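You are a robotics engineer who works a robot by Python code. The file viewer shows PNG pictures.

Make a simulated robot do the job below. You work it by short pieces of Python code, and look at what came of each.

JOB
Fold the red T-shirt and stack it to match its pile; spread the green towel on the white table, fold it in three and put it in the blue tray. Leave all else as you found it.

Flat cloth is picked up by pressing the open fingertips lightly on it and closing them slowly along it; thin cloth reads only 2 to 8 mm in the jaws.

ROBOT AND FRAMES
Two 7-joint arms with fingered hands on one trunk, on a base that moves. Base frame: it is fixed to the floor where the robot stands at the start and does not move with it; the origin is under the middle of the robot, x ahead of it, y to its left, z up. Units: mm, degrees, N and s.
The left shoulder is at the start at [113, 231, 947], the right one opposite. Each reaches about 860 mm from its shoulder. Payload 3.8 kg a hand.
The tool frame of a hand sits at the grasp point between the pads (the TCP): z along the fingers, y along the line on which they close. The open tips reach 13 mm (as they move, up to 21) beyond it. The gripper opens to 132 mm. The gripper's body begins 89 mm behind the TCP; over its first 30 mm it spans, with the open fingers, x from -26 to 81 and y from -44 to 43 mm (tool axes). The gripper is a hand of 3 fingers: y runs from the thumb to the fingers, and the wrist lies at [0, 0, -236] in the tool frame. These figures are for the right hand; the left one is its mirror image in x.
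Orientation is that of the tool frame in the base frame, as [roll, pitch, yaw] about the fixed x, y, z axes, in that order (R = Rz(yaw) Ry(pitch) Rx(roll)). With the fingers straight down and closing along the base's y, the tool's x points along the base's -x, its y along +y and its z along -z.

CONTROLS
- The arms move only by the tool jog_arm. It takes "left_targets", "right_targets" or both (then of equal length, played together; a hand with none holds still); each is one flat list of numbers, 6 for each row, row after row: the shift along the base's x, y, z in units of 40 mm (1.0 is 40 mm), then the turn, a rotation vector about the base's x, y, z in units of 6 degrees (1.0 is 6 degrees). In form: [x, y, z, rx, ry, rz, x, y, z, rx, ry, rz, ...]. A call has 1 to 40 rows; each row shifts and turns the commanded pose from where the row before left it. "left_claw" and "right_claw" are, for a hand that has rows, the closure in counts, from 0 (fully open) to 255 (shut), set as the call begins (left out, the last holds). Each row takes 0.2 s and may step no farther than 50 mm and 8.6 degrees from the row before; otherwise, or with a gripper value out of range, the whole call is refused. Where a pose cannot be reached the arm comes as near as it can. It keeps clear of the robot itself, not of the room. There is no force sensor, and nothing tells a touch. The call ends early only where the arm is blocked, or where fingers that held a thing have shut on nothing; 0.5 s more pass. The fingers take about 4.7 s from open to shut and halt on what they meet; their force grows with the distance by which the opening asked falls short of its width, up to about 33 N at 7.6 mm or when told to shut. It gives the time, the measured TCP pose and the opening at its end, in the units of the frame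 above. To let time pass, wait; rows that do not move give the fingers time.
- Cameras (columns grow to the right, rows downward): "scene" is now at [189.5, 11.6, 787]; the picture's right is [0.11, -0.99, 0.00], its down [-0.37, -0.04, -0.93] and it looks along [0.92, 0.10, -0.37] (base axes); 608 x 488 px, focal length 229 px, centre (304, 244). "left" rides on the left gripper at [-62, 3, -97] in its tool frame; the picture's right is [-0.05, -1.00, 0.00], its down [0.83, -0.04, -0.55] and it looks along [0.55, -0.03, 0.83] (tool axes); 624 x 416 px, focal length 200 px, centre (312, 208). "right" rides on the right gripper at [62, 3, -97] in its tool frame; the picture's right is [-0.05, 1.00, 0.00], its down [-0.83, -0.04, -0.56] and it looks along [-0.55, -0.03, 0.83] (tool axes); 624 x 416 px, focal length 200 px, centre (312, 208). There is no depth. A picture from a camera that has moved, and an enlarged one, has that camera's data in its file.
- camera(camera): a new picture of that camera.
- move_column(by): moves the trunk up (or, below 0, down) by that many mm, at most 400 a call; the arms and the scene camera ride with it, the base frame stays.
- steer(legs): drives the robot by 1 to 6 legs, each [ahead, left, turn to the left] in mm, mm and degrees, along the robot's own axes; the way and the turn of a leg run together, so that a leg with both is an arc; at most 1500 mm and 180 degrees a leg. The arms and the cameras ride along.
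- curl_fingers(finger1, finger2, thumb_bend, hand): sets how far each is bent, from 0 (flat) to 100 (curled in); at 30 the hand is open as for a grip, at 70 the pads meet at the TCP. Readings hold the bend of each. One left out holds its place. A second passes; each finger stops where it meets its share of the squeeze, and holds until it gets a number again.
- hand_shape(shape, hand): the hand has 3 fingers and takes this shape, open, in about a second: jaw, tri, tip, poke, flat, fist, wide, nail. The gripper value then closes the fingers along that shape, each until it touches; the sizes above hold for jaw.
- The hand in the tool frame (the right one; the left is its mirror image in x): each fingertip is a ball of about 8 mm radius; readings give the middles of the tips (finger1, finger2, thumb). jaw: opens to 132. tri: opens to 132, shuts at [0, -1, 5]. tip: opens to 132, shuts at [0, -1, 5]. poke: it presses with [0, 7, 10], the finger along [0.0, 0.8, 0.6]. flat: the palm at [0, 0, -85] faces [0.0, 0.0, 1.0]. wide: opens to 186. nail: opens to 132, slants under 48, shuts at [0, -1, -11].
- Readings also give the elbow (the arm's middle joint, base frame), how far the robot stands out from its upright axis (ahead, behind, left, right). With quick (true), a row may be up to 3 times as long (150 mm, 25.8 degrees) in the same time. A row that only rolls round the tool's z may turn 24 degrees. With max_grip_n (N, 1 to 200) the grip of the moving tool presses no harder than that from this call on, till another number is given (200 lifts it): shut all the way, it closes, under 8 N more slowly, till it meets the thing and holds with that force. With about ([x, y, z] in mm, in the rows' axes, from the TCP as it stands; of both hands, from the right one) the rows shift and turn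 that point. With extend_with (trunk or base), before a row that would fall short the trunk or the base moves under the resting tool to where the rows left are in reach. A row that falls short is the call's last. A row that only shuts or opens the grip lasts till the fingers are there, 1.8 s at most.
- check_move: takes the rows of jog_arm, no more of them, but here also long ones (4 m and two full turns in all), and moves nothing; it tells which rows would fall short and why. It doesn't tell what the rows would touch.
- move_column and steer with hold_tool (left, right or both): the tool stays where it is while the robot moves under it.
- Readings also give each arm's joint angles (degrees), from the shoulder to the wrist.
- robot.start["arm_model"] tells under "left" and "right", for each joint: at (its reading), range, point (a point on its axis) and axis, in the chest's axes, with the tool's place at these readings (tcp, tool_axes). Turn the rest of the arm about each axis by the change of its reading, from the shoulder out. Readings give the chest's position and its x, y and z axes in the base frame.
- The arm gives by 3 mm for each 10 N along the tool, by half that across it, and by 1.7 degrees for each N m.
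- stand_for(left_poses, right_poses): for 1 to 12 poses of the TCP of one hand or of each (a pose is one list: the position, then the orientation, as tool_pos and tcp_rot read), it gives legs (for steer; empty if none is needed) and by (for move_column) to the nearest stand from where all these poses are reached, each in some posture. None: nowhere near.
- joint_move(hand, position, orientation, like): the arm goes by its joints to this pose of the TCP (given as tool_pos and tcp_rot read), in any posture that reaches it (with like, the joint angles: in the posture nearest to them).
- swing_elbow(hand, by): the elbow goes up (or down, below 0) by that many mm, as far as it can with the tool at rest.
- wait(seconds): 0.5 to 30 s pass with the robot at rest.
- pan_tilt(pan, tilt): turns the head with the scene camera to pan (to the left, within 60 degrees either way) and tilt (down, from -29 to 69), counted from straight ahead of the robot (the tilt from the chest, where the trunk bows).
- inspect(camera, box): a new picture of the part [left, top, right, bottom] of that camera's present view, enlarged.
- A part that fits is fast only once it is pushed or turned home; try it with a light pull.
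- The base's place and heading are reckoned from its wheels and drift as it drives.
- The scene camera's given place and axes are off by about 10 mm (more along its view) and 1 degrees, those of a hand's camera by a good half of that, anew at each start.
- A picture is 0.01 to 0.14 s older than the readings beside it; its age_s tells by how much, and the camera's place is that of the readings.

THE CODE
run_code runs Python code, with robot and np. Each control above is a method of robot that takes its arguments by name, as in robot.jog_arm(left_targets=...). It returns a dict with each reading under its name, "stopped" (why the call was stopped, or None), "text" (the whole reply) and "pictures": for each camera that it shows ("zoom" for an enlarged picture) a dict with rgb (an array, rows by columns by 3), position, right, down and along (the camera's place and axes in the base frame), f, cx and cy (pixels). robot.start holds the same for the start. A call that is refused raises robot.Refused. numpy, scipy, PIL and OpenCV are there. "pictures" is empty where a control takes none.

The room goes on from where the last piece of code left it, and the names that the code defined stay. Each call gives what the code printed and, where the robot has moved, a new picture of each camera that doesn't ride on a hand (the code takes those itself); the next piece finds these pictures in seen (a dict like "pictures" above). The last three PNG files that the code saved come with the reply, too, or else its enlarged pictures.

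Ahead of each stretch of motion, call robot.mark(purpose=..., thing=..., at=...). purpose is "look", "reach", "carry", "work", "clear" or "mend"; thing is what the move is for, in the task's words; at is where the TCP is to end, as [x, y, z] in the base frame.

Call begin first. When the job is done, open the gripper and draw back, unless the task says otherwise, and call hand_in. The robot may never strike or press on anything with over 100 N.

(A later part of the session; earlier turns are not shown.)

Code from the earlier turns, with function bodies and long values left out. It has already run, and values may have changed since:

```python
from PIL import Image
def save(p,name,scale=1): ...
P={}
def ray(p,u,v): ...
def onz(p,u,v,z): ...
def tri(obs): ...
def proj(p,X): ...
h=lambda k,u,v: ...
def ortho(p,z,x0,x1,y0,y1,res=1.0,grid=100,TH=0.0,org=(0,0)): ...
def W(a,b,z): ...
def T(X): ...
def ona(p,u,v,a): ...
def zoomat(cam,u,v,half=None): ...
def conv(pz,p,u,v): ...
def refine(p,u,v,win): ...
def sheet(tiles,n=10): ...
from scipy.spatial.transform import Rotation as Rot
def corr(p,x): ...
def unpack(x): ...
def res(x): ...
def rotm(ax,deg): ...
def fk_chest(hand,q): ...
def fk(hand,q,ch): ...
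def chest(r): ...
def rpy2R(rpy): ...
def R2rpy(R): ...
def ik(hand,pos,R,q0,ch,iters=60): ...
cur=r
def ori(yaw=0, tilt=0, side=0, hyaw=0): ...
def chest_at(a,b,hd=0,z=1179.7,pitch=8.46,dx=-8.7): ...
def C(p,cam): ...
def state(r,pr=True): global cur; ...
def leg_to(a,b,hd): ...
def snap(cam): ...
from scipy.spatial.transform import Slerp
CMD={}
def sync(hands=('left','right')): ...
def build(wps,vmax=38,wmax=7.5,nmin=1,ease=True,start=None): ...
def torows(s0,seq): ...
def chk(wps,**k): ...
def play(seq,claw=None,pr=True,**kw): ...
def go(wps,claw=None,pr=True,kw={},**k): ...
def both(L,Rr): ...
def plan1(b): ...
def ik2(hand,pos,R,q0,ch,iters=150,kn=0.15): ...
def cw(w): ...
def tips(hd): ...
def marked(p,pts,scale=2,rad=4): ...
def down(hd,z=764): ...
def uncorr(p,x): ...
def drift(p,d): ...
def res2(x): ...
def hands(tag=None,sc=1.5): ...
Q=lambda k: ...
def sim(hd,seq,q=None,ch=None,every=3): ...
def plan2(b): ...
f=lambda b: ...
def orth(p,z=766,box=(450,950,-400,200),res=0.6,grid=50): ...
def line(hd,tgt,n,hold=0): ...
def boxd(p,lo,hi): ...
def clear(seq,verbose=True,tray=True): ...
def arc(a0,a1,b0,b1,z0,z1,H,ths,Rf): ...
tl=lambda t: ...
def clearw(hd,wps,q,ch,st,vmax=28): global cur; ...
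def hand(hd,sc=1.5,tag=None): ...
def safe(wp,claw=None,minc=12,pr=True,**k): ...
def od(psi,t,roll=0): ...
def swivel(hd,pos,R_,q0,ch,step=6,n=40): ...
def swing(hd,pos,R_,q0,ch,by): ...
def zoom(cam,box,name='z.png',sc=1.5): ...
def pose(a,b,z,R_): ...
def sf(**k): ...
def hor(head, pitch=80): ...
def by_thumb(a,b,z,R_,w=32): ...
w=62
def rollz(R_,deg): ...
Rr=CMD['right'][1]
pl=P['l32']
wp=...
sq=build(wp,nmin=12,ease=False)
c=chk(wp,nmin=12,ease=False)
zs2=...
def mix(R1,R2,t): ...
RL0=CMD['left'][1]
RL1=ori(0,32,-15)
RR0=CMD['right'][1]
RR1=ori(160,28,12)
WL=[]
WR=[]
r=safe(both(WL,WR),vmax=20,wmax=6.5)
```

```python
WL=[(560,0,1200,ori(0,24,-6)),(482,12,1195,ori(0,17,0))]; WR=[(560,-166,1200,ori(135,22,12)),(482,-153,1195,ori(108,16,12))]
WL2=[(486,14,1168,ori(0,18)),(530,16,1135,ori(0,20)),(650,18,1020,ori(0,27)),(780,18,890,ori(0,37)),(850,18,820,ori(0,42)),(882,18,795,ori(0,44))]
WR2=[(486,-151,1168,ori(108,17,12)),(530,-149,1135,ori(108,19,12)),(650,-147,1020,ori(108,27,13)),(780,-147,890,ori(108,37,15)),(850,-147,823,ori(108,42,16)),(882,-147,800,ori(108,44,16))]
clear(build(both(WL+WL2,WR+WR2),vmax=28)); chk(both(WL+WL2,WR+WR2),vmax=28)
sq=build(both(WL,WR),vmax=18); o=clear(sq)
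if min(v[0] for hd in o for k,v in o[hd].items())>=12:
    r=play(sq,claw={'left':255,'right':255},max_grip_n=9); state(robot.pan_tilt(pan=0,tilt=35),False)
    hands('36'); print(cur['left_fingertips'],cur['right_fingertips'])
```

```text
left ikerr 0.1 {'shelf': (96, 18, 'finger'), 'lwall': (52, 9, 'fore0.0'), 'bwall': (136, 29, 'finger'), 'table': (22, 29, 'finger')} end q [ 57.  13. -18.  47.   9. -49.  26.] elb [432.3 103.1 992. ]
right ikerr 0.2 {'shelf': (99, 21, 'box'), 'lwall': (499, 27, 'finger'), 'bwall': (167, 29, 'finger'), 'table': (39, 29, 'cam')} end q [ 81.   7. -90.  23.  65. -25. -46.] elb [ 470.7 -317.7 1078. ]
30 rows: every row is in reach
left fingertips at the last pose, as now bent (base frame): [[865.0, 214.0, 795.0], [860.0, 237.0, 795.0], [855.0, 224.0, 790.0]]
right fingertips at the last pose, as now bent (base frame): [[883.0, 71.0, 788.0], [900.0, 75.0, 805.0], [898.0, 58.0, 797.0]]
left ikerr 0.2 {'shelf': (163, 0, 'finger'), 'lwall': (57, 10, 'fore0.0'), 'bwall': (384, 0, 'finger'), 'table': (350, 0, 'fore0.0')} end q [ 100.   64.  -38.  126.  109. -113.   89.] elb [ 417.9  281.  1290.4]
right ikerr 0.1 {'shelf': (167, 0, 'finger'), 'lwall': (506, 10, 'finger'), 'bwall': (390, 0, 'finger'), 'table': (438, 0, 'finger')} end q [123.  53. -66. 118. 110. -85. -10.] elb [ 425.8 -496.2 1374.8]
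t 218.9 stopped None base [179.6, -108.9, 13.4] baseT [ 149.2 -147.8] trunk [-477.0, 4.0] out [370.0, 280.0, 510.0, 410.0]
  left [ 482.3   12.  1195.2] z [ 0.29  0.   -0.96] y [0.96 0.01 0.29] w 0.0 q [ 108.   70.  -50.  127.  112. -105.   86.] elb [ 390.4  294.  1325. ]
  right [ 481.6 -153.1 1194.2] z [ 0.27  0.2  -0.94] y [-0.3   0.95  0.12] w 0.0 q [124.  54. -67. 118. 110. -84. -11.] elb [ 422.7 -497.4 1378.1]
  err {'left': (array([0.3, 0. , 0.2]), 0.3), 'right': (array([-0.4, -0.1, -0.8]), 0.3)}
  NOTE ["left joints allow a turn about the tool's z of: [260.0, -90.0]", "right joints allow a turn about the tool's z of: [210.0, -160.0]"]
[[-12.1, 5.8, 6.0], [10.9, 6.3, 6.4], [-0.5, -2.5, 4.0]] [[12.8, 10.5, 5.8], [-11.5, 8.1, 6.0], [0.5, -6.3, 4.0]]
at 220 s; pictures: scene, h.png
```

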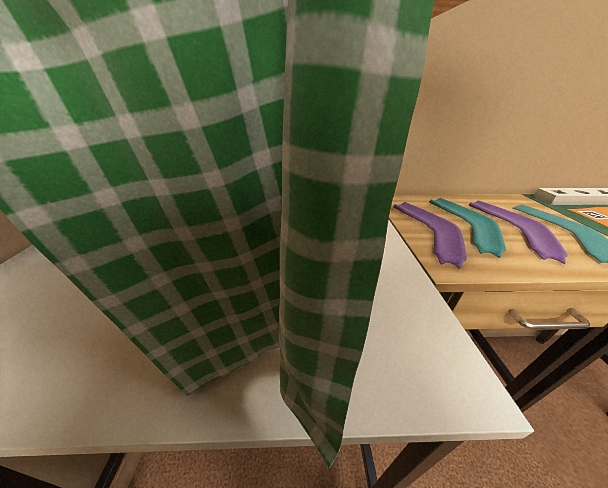

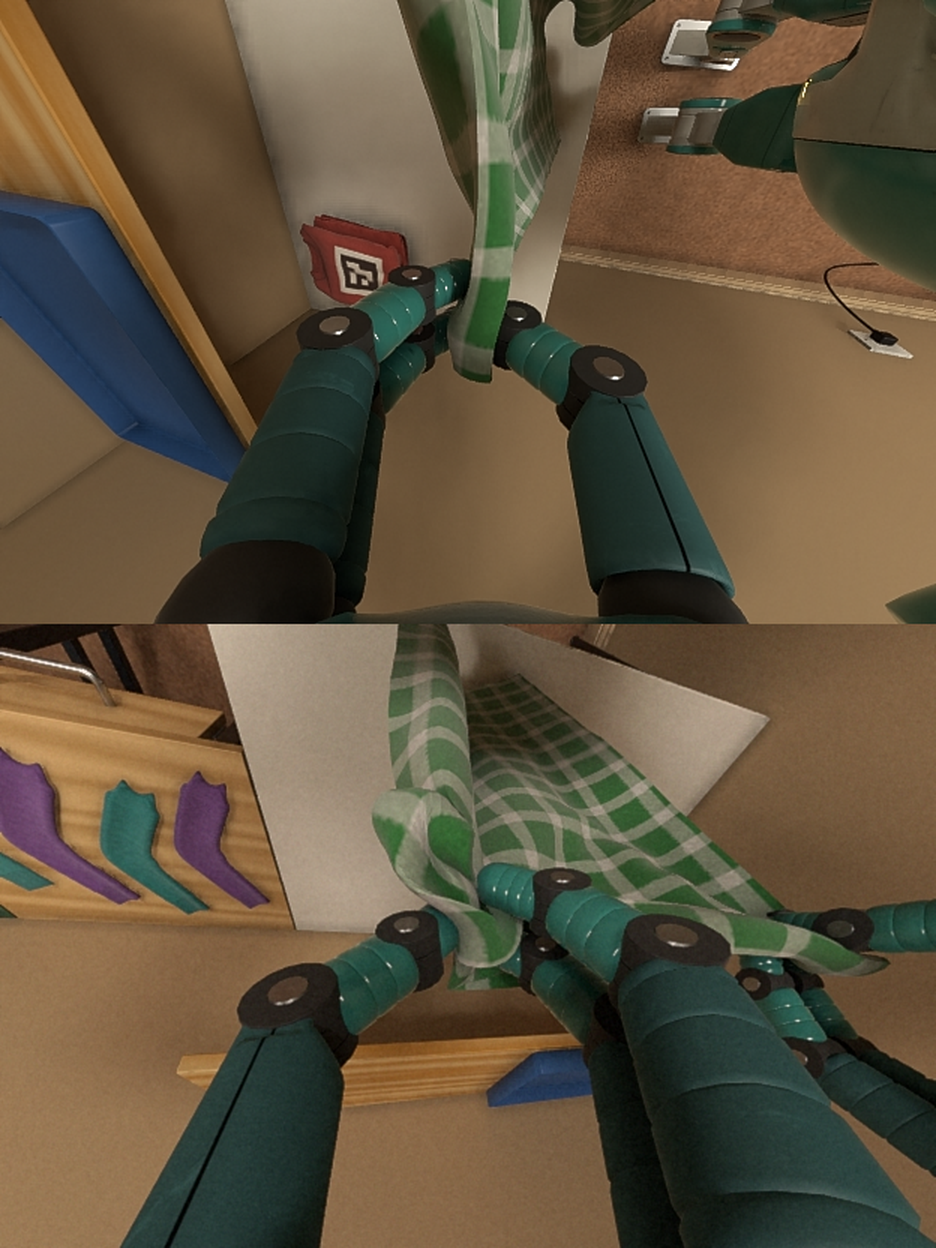

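```python
r=safe(both(WL2,WR2),vmax=26)
if r:
    hands('37'); P['s37']=snap('scene'); orth(P['s37'],z=764,box=(400,1000,-400,200),res=0.7).save('o1.png'); print(cur['left_fingertips'],cur['right_fingertips'])
```

```text
left ikerr 0.2 {'shelf': (96, 12, 'finger'), 'lwall': (36, 2, 'fore0.0'), 'bwall': (136, 24, 'finger'), 'table': (22, 24, 'finger')} end q [ 72.  28. -73.  47.  40. -39.  57.] elb [ 469.   148.5 1067.8]
right ikerr 0.2 {'shelf': (99, 15, 'box'), 'lwall': (499, 22, 'finger'), 'bwall': (167, 24, 'finger'), 'table': (39, 24, 'cam')} end q [ 81.   6. -91.  23.  66. -24. -47.] elb [ 470.2 -316.2 1078.6]
25 rows: every row is in reach
left fingertips at the last pose, as now bent (base frame): [[865.0, 213.0, 795.0], [859.0, 237.0, 795.0], [854.0, 223.0, 790.0]]
right fingertips at the last pose, as now bent (base frame): [[884.0, 71.0, 787.0], [900.0, 75.0, 804.0], [898.0, 58.0, 796.0]]
t 226.8 stopped None base [179.7, -108.9, 13.4] baseT [ 149.3 -147.8] trunk [-477.0, 4.0] out [760.0, 280.0, 370.0, 310.0]
  left [882.2  18.3 795.6] z [ 0.69  0.   -0.72] y [0.72 0.   0.69] w 0.0 q [ 73.  29. -76.  48.  42. -38.  58.] elb [ 471.9  149.  1072.9]
  right [ 882.3 -146.4  800. ] z [ 0.69  0.2  -0.69] y [-0.22  0.97  0.06] w 0.0 q [ 81.   6. -88.  23.  65. -25. -47.] elb [ 470.2 -315.7 1076.8]
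  err {'left': (array([0.2, 0.3, 0.6]), 0.2), 'right': (array([0.3, 0.6, 0. ]), 0.2)}
  NOTE ["left joints allow a turn about the tool's z of: [270.0, -230.0]", "right joints allow a turn about the tool's z of: [230.0, -130.0]"]
[[-12.1, 5.8, 6.0], [10.9, 6.3, 6.4], [-0.5, -2.5, 4.0]] [[12.8, 10.5, 5.8], [-11.5, 8.1, 6.0], [0.5, -6.3, 4.0]]
at 227 s; pictures: scene, h.png, o1.png
```

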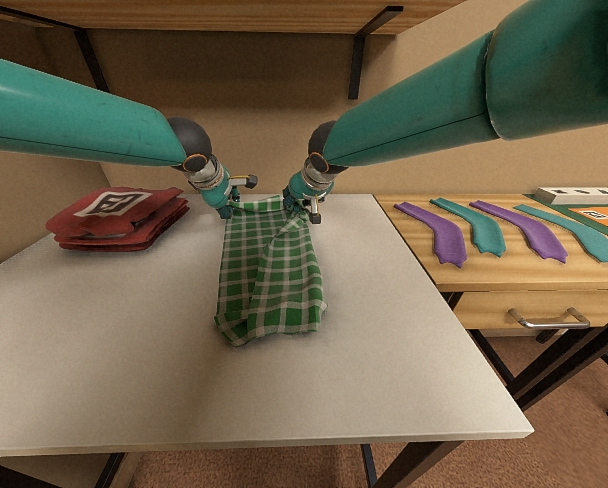

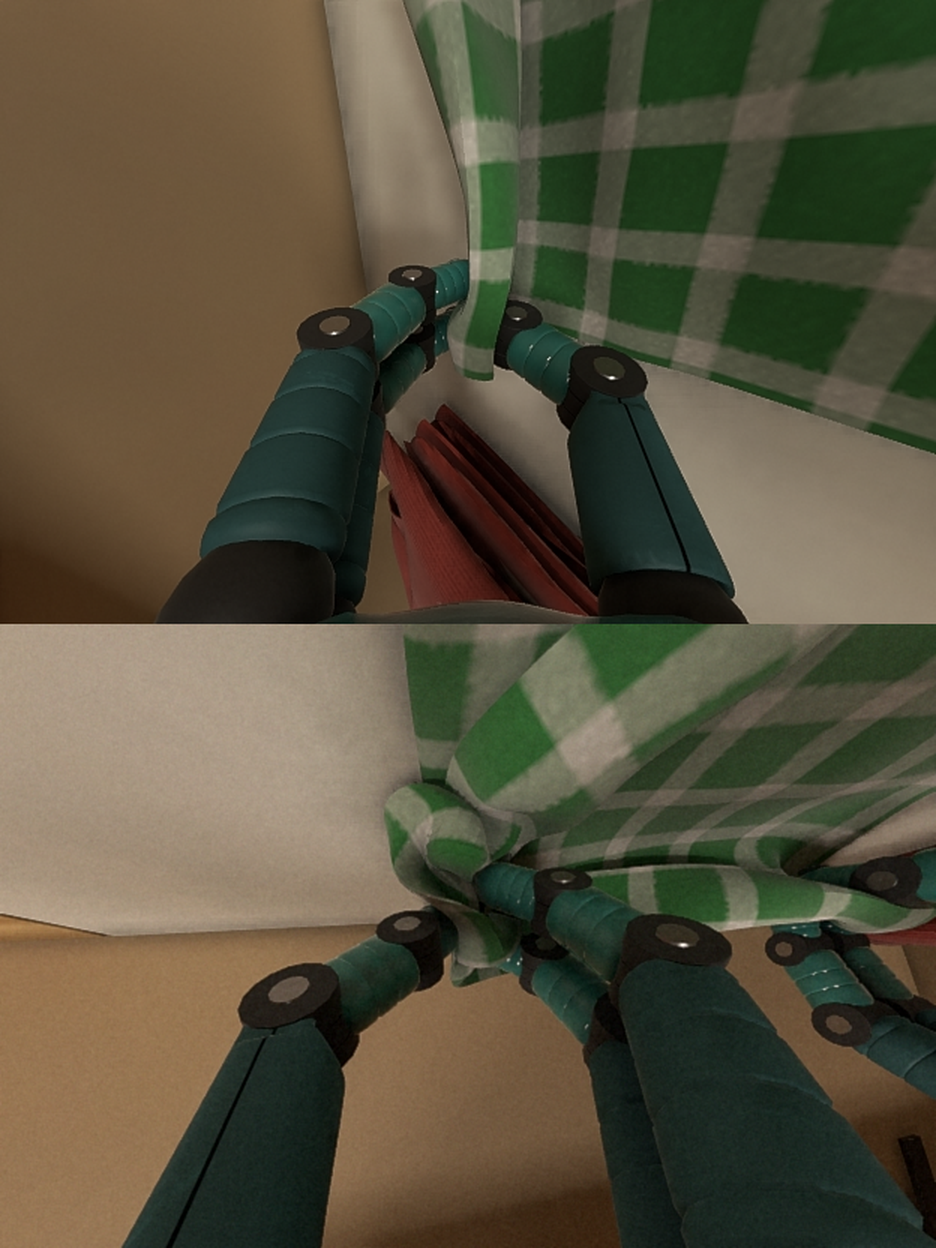

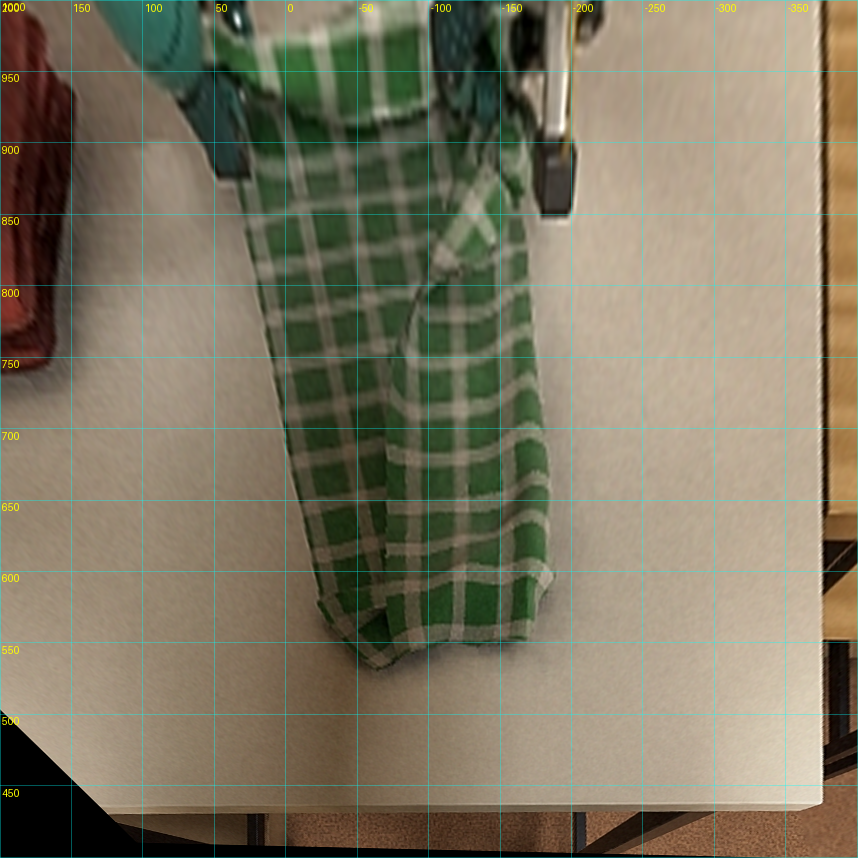

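```python
state(cur)
ps=snap('scene'); P['s38']=ps
hands('38')
orth(ps,766,box=(450,950,-350,200),res=0.55).save('o.png')
pz=zoom('scene',[170,150,430,360],'z.png',1.5)
```

```text
t 226.8 stopped None base [179.7, -108.9, 13.4] baseT [ 149.3 -147.8] trunk [-477.0, 4.0] out [760.0, 280.0, 370.0, 310.0]
  left [882.2  18.3 795.6] z [ 0.69  0.   -0.72] y [0.72 0.   0.69] w 0.0 q [ 73.  29. -76.  48.  42. -38.  58.] elb [ 471.9  149.  1072.9]
  right [ 882.3 -146.4  800. ] z [ 0.69  0.2  -0.69] y [-0.22  0.97  0.06] w 0.0 q [ 81.   6. -88.  23.  65. -25. -47.] elb [ 470.2 -315.7 1076.8]
at 227 s; pictures: h.png, o.png, z.png
```

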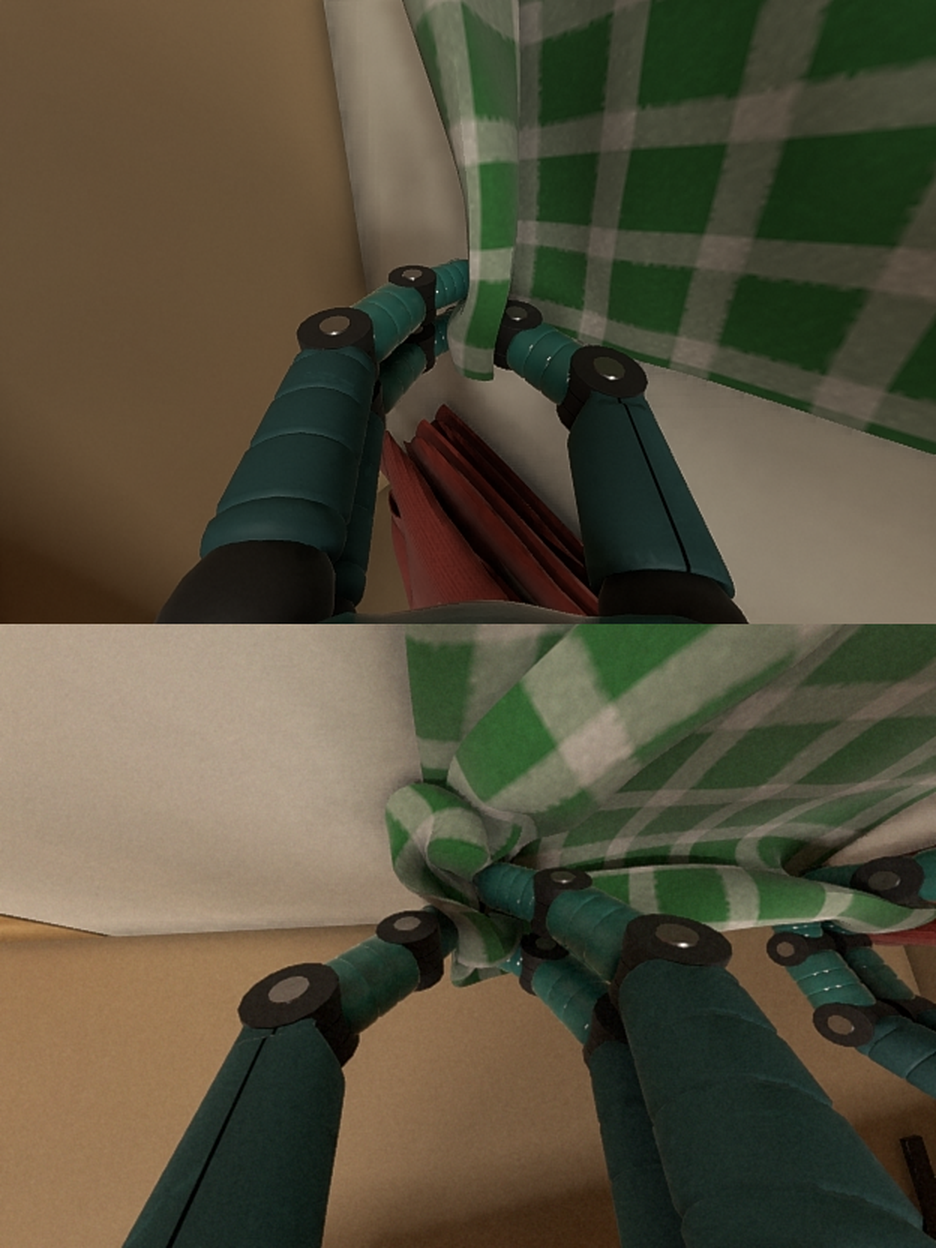

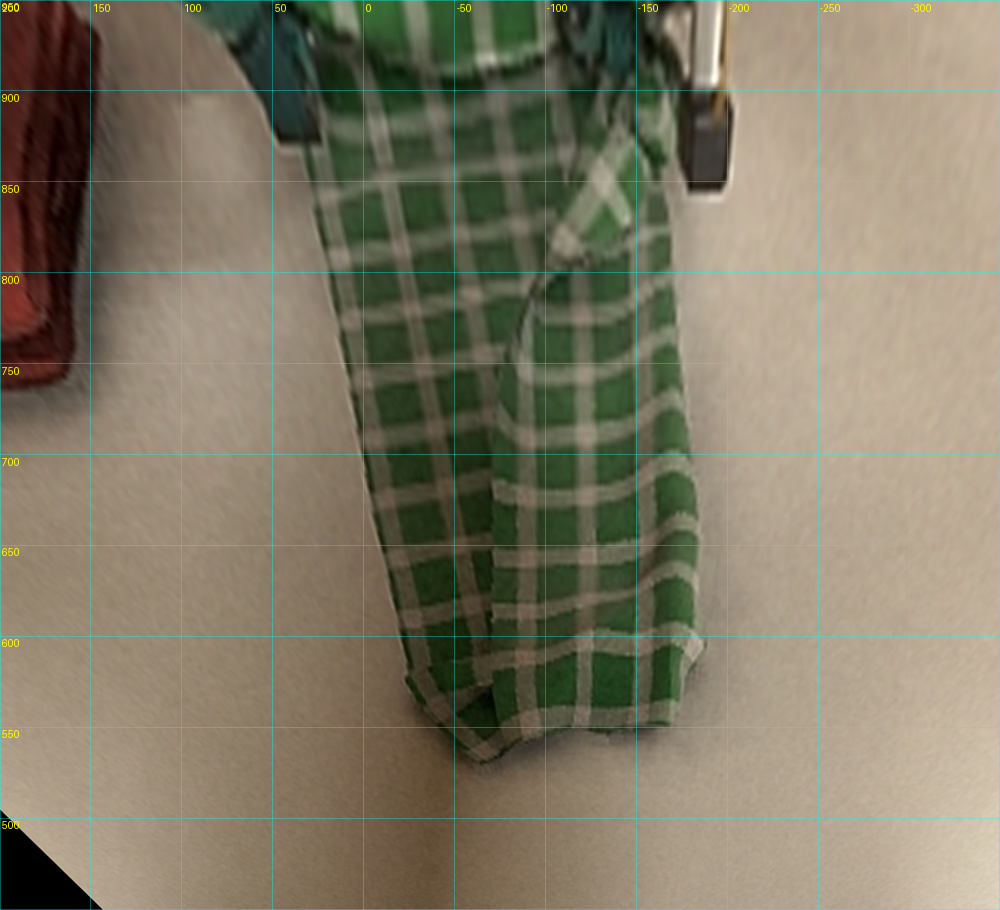

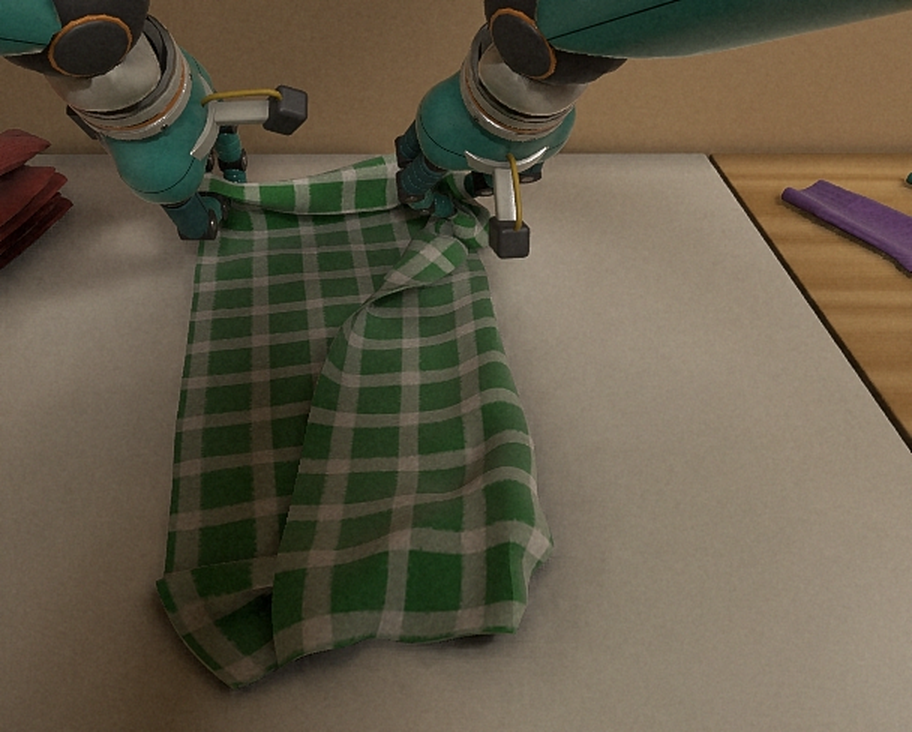

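```python
p1=zoom('scene',[205,285,335,360],'z1.png',1.8)
p2=zoom('scene',[250,190,330,270],'z2.png',1.8)
print(p1['rgb'].shape)
```

```text
(488, 608, 3)
at 227 s; pictures: z1.png, z2.png
```

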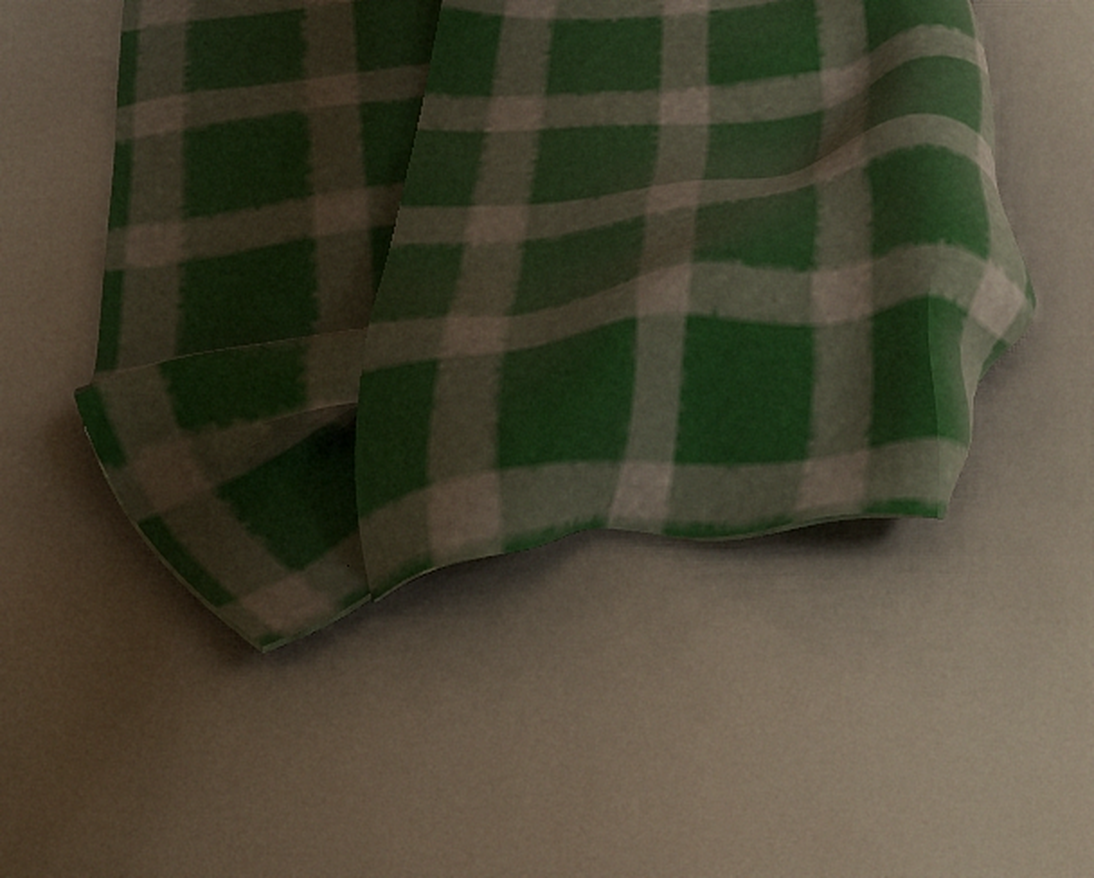

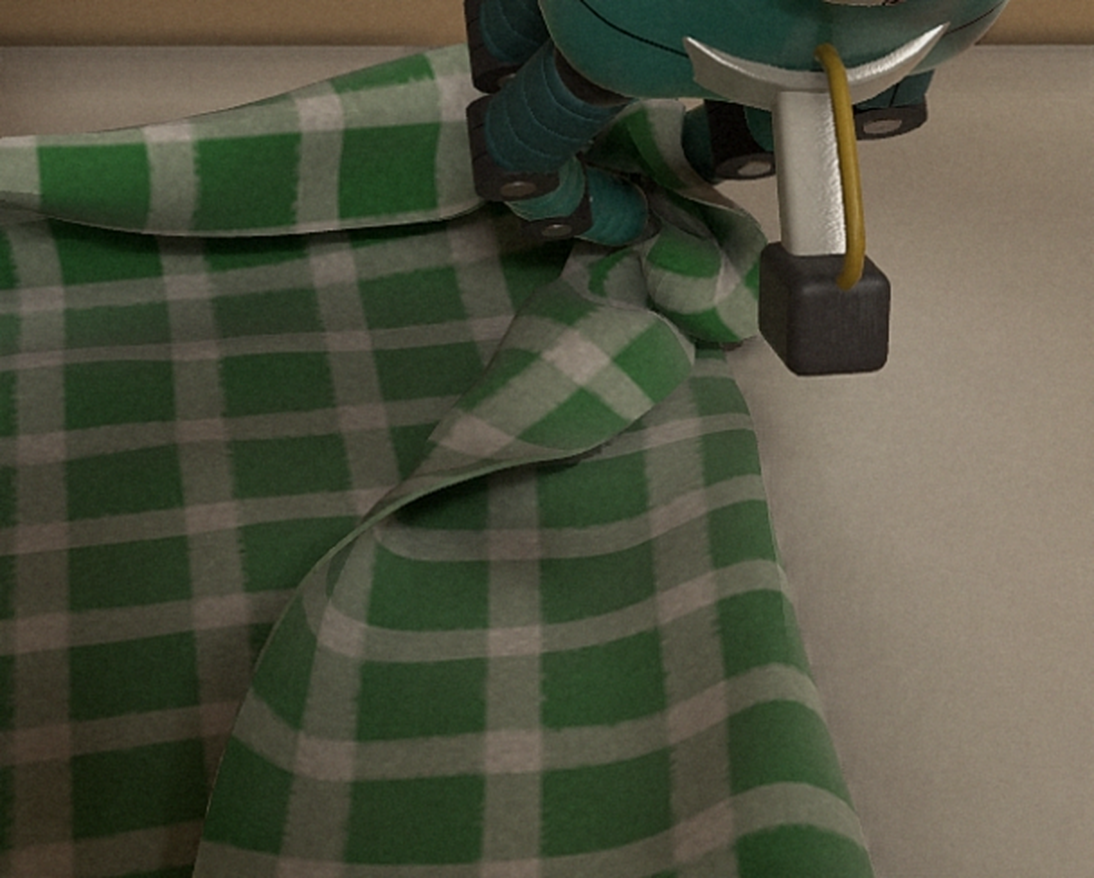

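```python
robot.mark(purpose='mend',thing='green towel',at=W(835,-215,880).tolist())
R0=CMD['right'][1]
# let go low, drifting to the right so the fingers' side stays put and the corner can unroll outward
play({'right':line('right',(884,-172,794),6)},claw={'right':cw(64)},max_grip_n=12)
safe({'right':[(872,-190,840,R0),(835,-215,880,R0)]},vmax=30)
ps=snap('scene'); P['s39']=ps
hands('39')
orth(ps,766,box=(450,1000,-350,200),res=0.55).save('o.png')
pz=zoom('scene',[190,170,370,360],'z.png',1.8)
```

```text
t 228.7 stopped None base [179.7, -108.9, 13.4] baseT [ 149.3 -147.8] trunk [-477.0, 4.0] out [760.0, 280.0, 370.0, 310.0]
  left [882.1  17.9 795.5] z [ 0.69  0.   -0.72] y [0.72 0.   0.69] w 0.0 q [ 73.  29. -76.  48.  42. -38.  58.] elb [ 471.9  149.  1072.9]
  right [ 884.4 -172.2  793.6] z [ 0.69  0.2  -0.69] y [-0.22  0.97  0.06] w 64.2 q [ 80.  11. -89.  28.  63. -24. -45.] elb [ 475.4 -341.3 1075.9]
  err {'right': (array([ 0.4, -0.2, -0.4]), 0.3)}
  NOTE ["right joints allow a turn about the tool's z of: [240.0, -130.0]"]
right ikerr 0.2 {'shelf': (88, 3, 'wrist'), 'lwall': (527, 0, 'finger'), 'bwall': (166, 0, 'finger'), 'table': (42, 0, 'cam')} end q [ 86.  37. -90.  74.  44. -39. -18.] elb [ 486.  -471.6 1150.3]
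6 rows: every row is in reach
right fingertips at the last pose, as now bent (base frame): [[840.0, 20.0, 870.0], [856.0, 26.0, 887.0], [883.0, -50.0, 874.0]]
t 230.4 stopped None base [179.7, -108.9, 13.4] baseT [ 149.3 -147.8] trunk [-477.0, 4.0] out [760.0, 280.0, 370.0, 400.0]
  left [882.   17.9 795.3] z [ 0.69  0.   -0.72] y [0.72 0.   0.69] w 0.0 q [ 73.  29. -76.  48.  42. -38.  58.] elb [ 471.9  149.  1072.9]
  right [ 835.  -215.3  879.9] z [ 0.69  0.2  -0.69] y [-0.22  0.97  0.06] w 64.2 q [ 87.  37. -91.  74.  45. -39. -18.] elb [ 486.6 -470.6 1152.9]
  err {'right': (array([ 0. , -0.3, -0.1]), 0.3)}
  NOTE ["right joints allow a turn about the tool's z of: [280.0, -220.0]"]
at 230 s; pictures: scene, h.png, o.png, z.png
```

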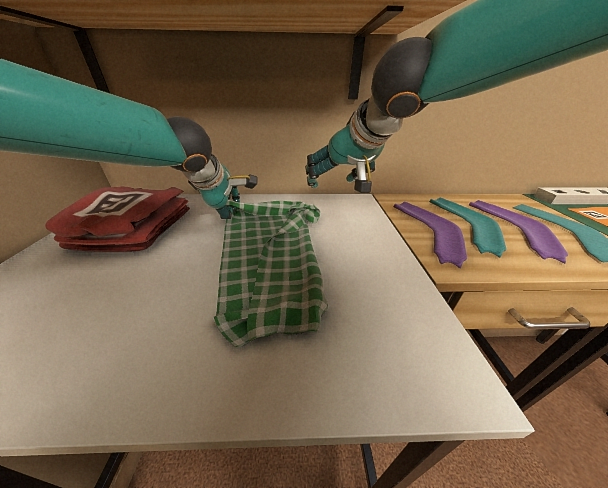

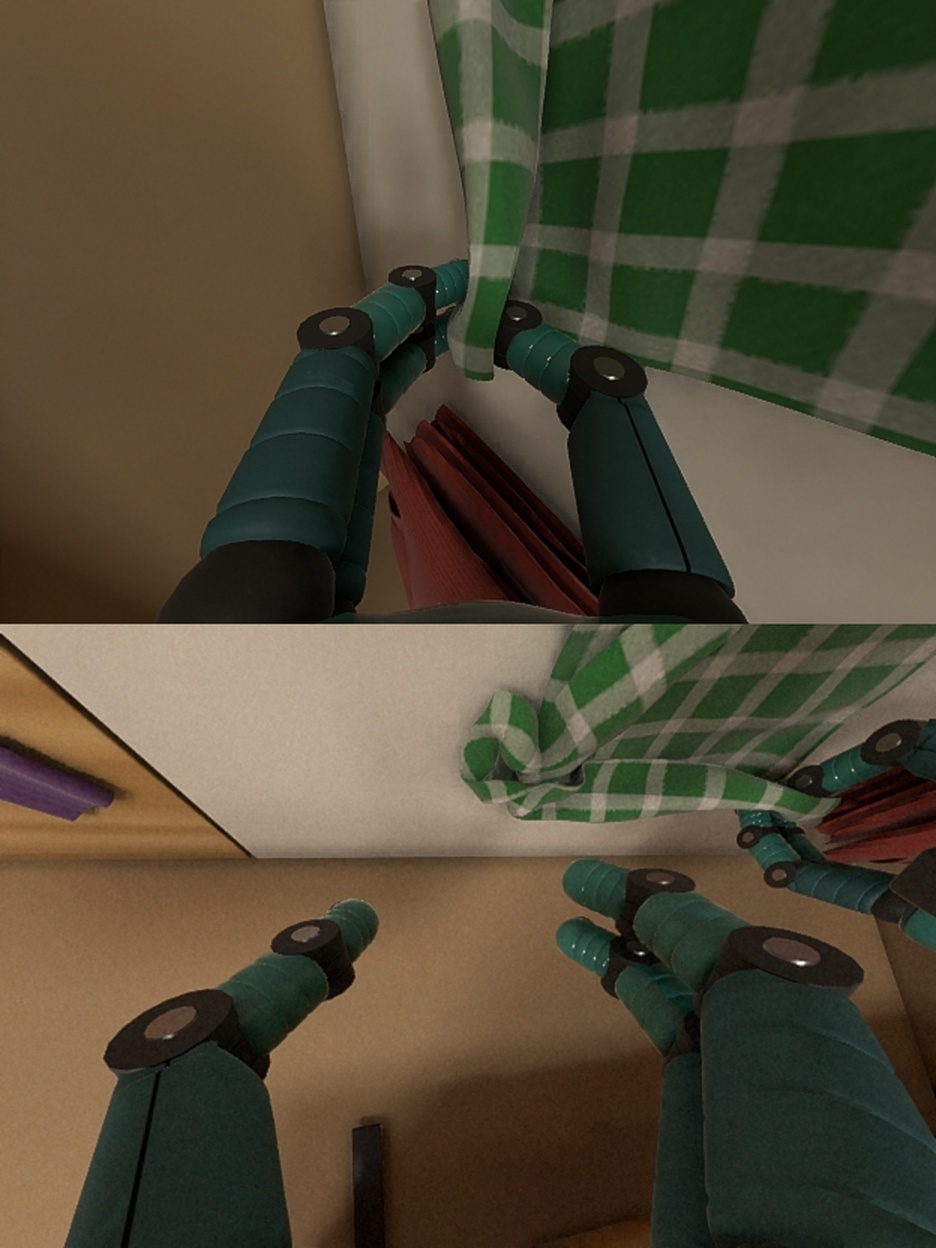

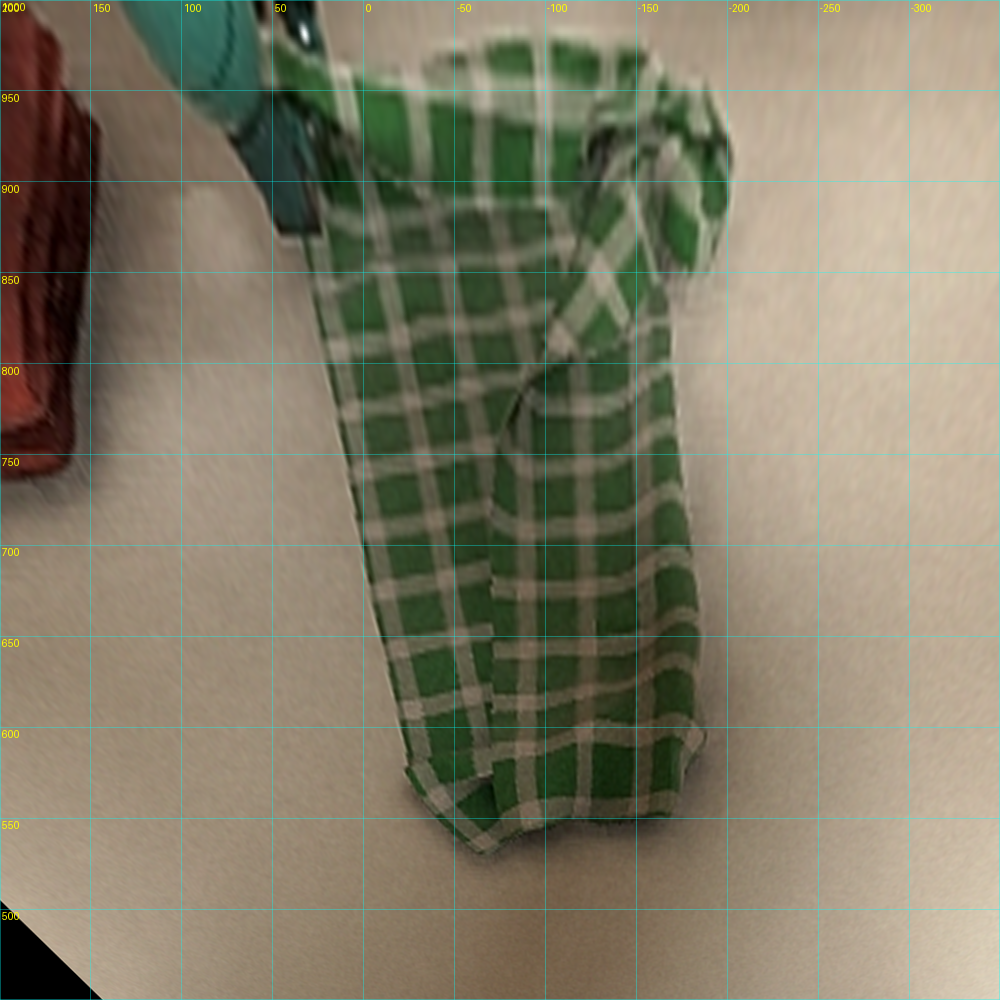

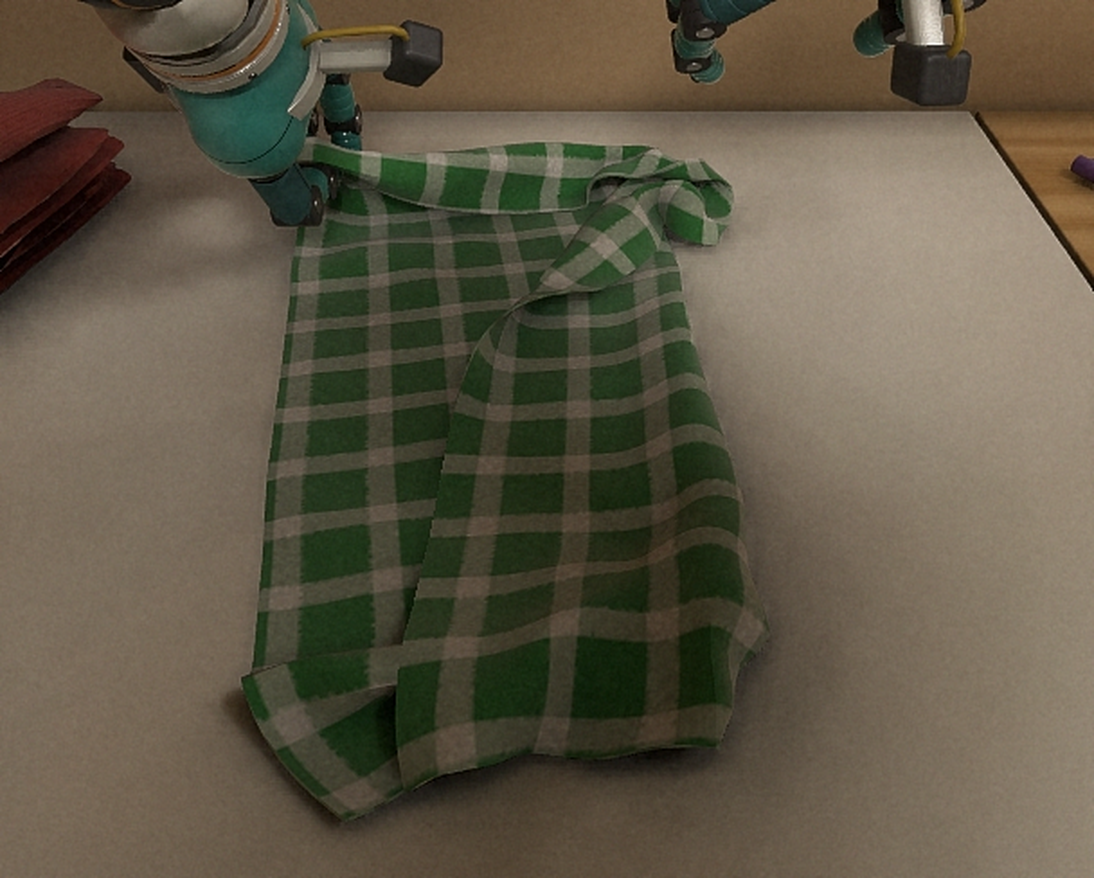

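```python
p1=zoom('scene',[265,185,340,245],'z1.png',1.8)
p2=zoom('right',[285,10,445,150],'z2.png',1.8)
im=Image.open('z2.png').rotate(180); im.save('z2.png')
P['z39s']=p1;P['z39r']=p2
print(T(p1['position']),T(p2['position']))
```

```text
[ 363.5 -142.8 1040.8] [ 735.  -238.3  903.3]
at 230 s; pictures: z1.png, z2.png
```

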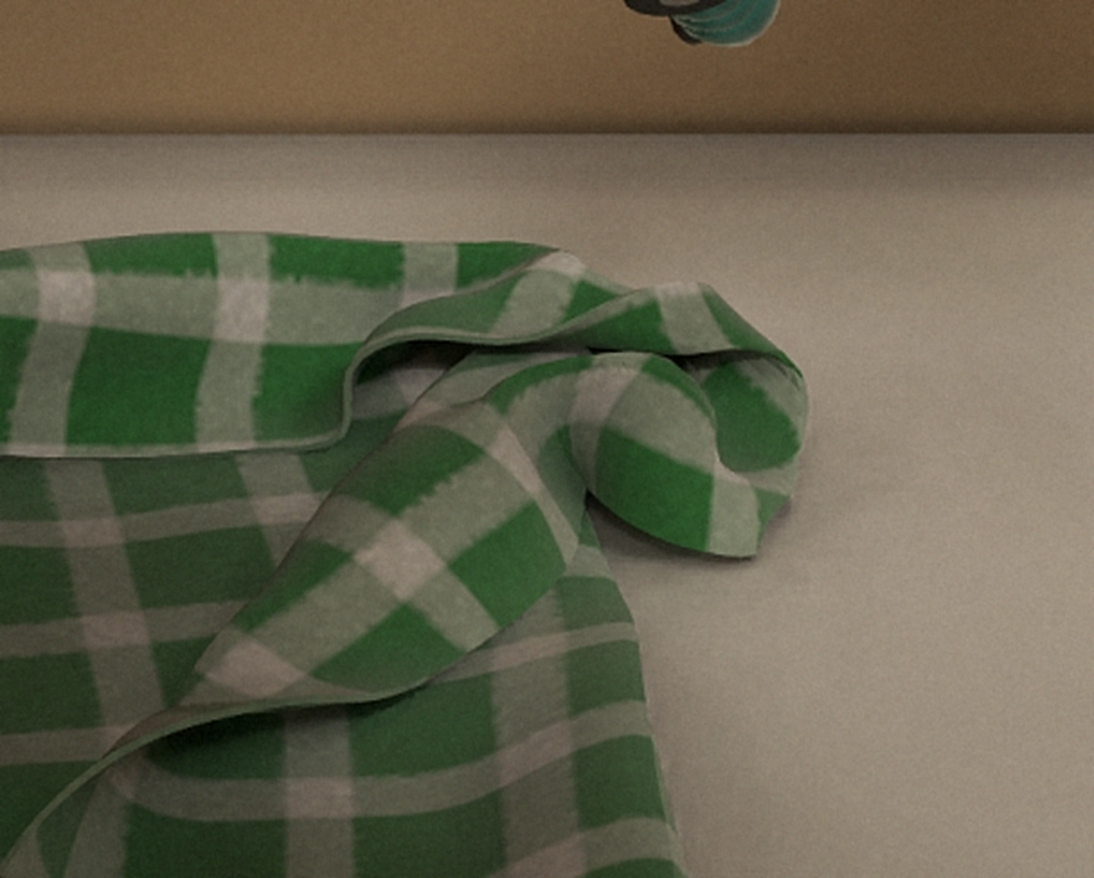

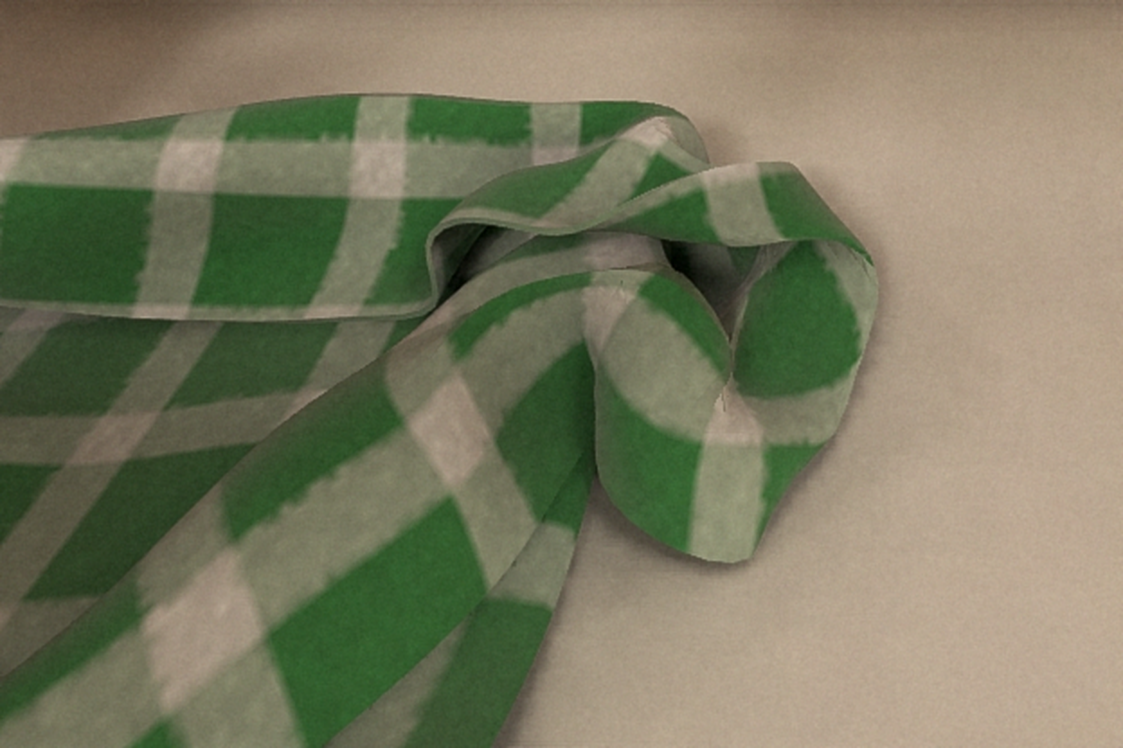

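```python
robot.mark(purpose='reach',thing='green towel',at=W(562,-92,778).tolist())
Rc=ori(110,0)
safe({'right':[(700,-160,880,mix(CMD['right'][1],Rc,0.5)),(560,-95,850,Rc)]},claw={'right':cw(42)},vmax=40)
ps=snap('scene'); P['s40']=ps
pr_=snap('right'); P['r40']=pr_
save(pr_,'h.png',1.8)
pz=zoom('scene',[205,285,335,360],'z1.png',1.8); P['z40']=pz
```

```text
right ikerr 0.2 {'shelf': (93, 0, 'wrist'), 'lwall': (439, 9, 'finger'), 'bwall': (224, 0, 'finger'), 'table': (114, 9, 'finger')} end q [ 96.  22. -91.  86.  90. -72. -26.] elb [ 499.9 -373.6 1177.4]
10 rows: every row is in reach
right fingertips at the last pose, as now bent (base frame): [[535.0, 65.0, 845.0], [555.0, 78.0, 845.0], [590.0, 4.0, 846.0]]
t 232.9 stopped None base [179.7, -108.9, 13.4] baseT [ 149.3 -147.8] trunk [-477.0, 4.0] out [760.0, 280.0, 370.0, 310.0]
  left [882.2  17.8 795.6] z [ 0.69  0.   -0.72] y [0.72 0.   0.69] w 0.0 q [ 73.  29. -76.  48.  42. -38.  59.] elb [ 471.9  149.  1072.9]
  right [560.6 -95.7 849.6] z [ 0. -0. -1.] y [-0.35  0.94 -0.  ] w 41.1 q [ 96.  22. -91.  86.  90. -72. -26.] elb [ 499.7 -373.  1179.1]
  err {'right': (array([ 0.6, -0.7, -0.4]), 0.3)}
  NOTE ["right joints allow a turn about the tool's z of: [200.0, -140.0]"]
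at 233 s; pictures: scene, h.png, z1.png
```

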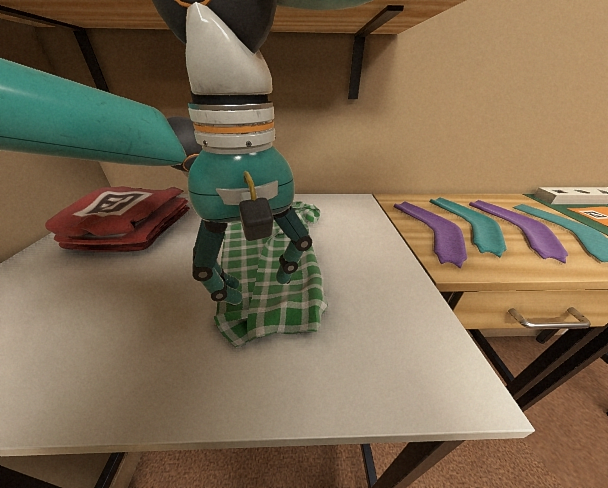

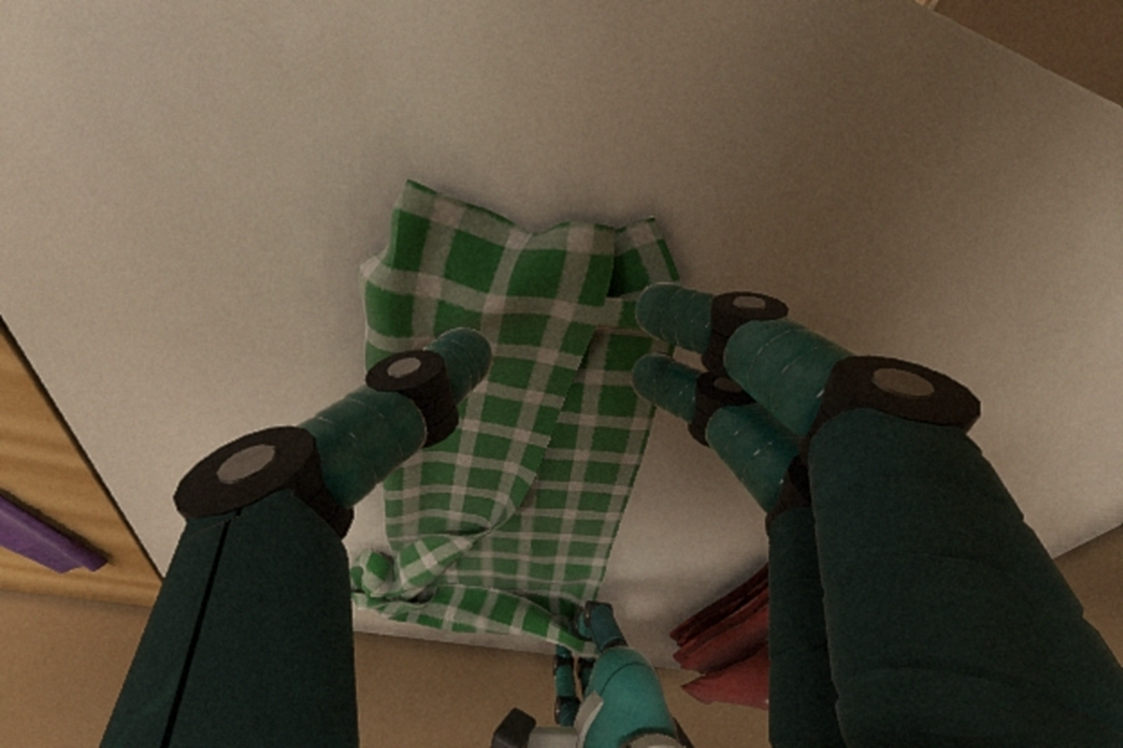

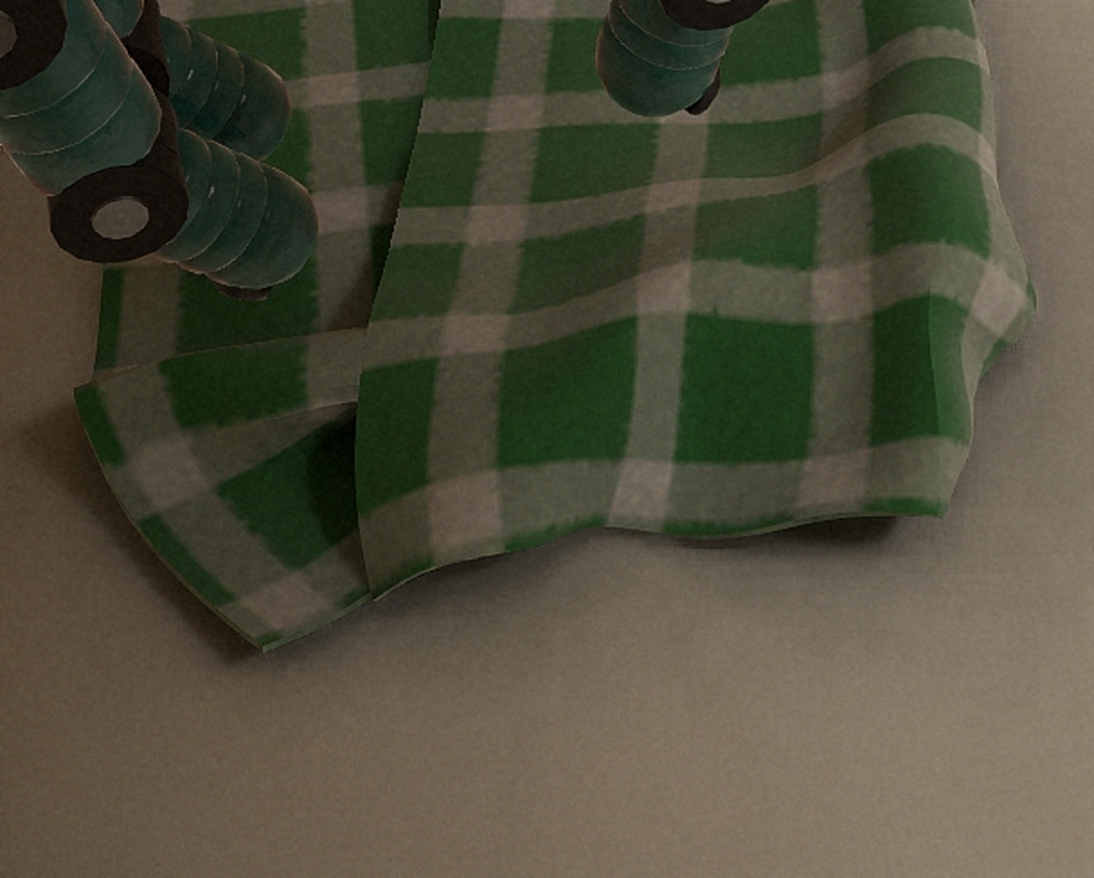

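```python
pq=zoom('right',[255,100,395,195],'z2.png',1.8); P['z40r']=pq
print(pq['rgb'].shape, T(pq['position']))
```

```text
(416, 624, 3) [ 509.  -113.7  940.3]
at 233 s; pictures: z2.png
```

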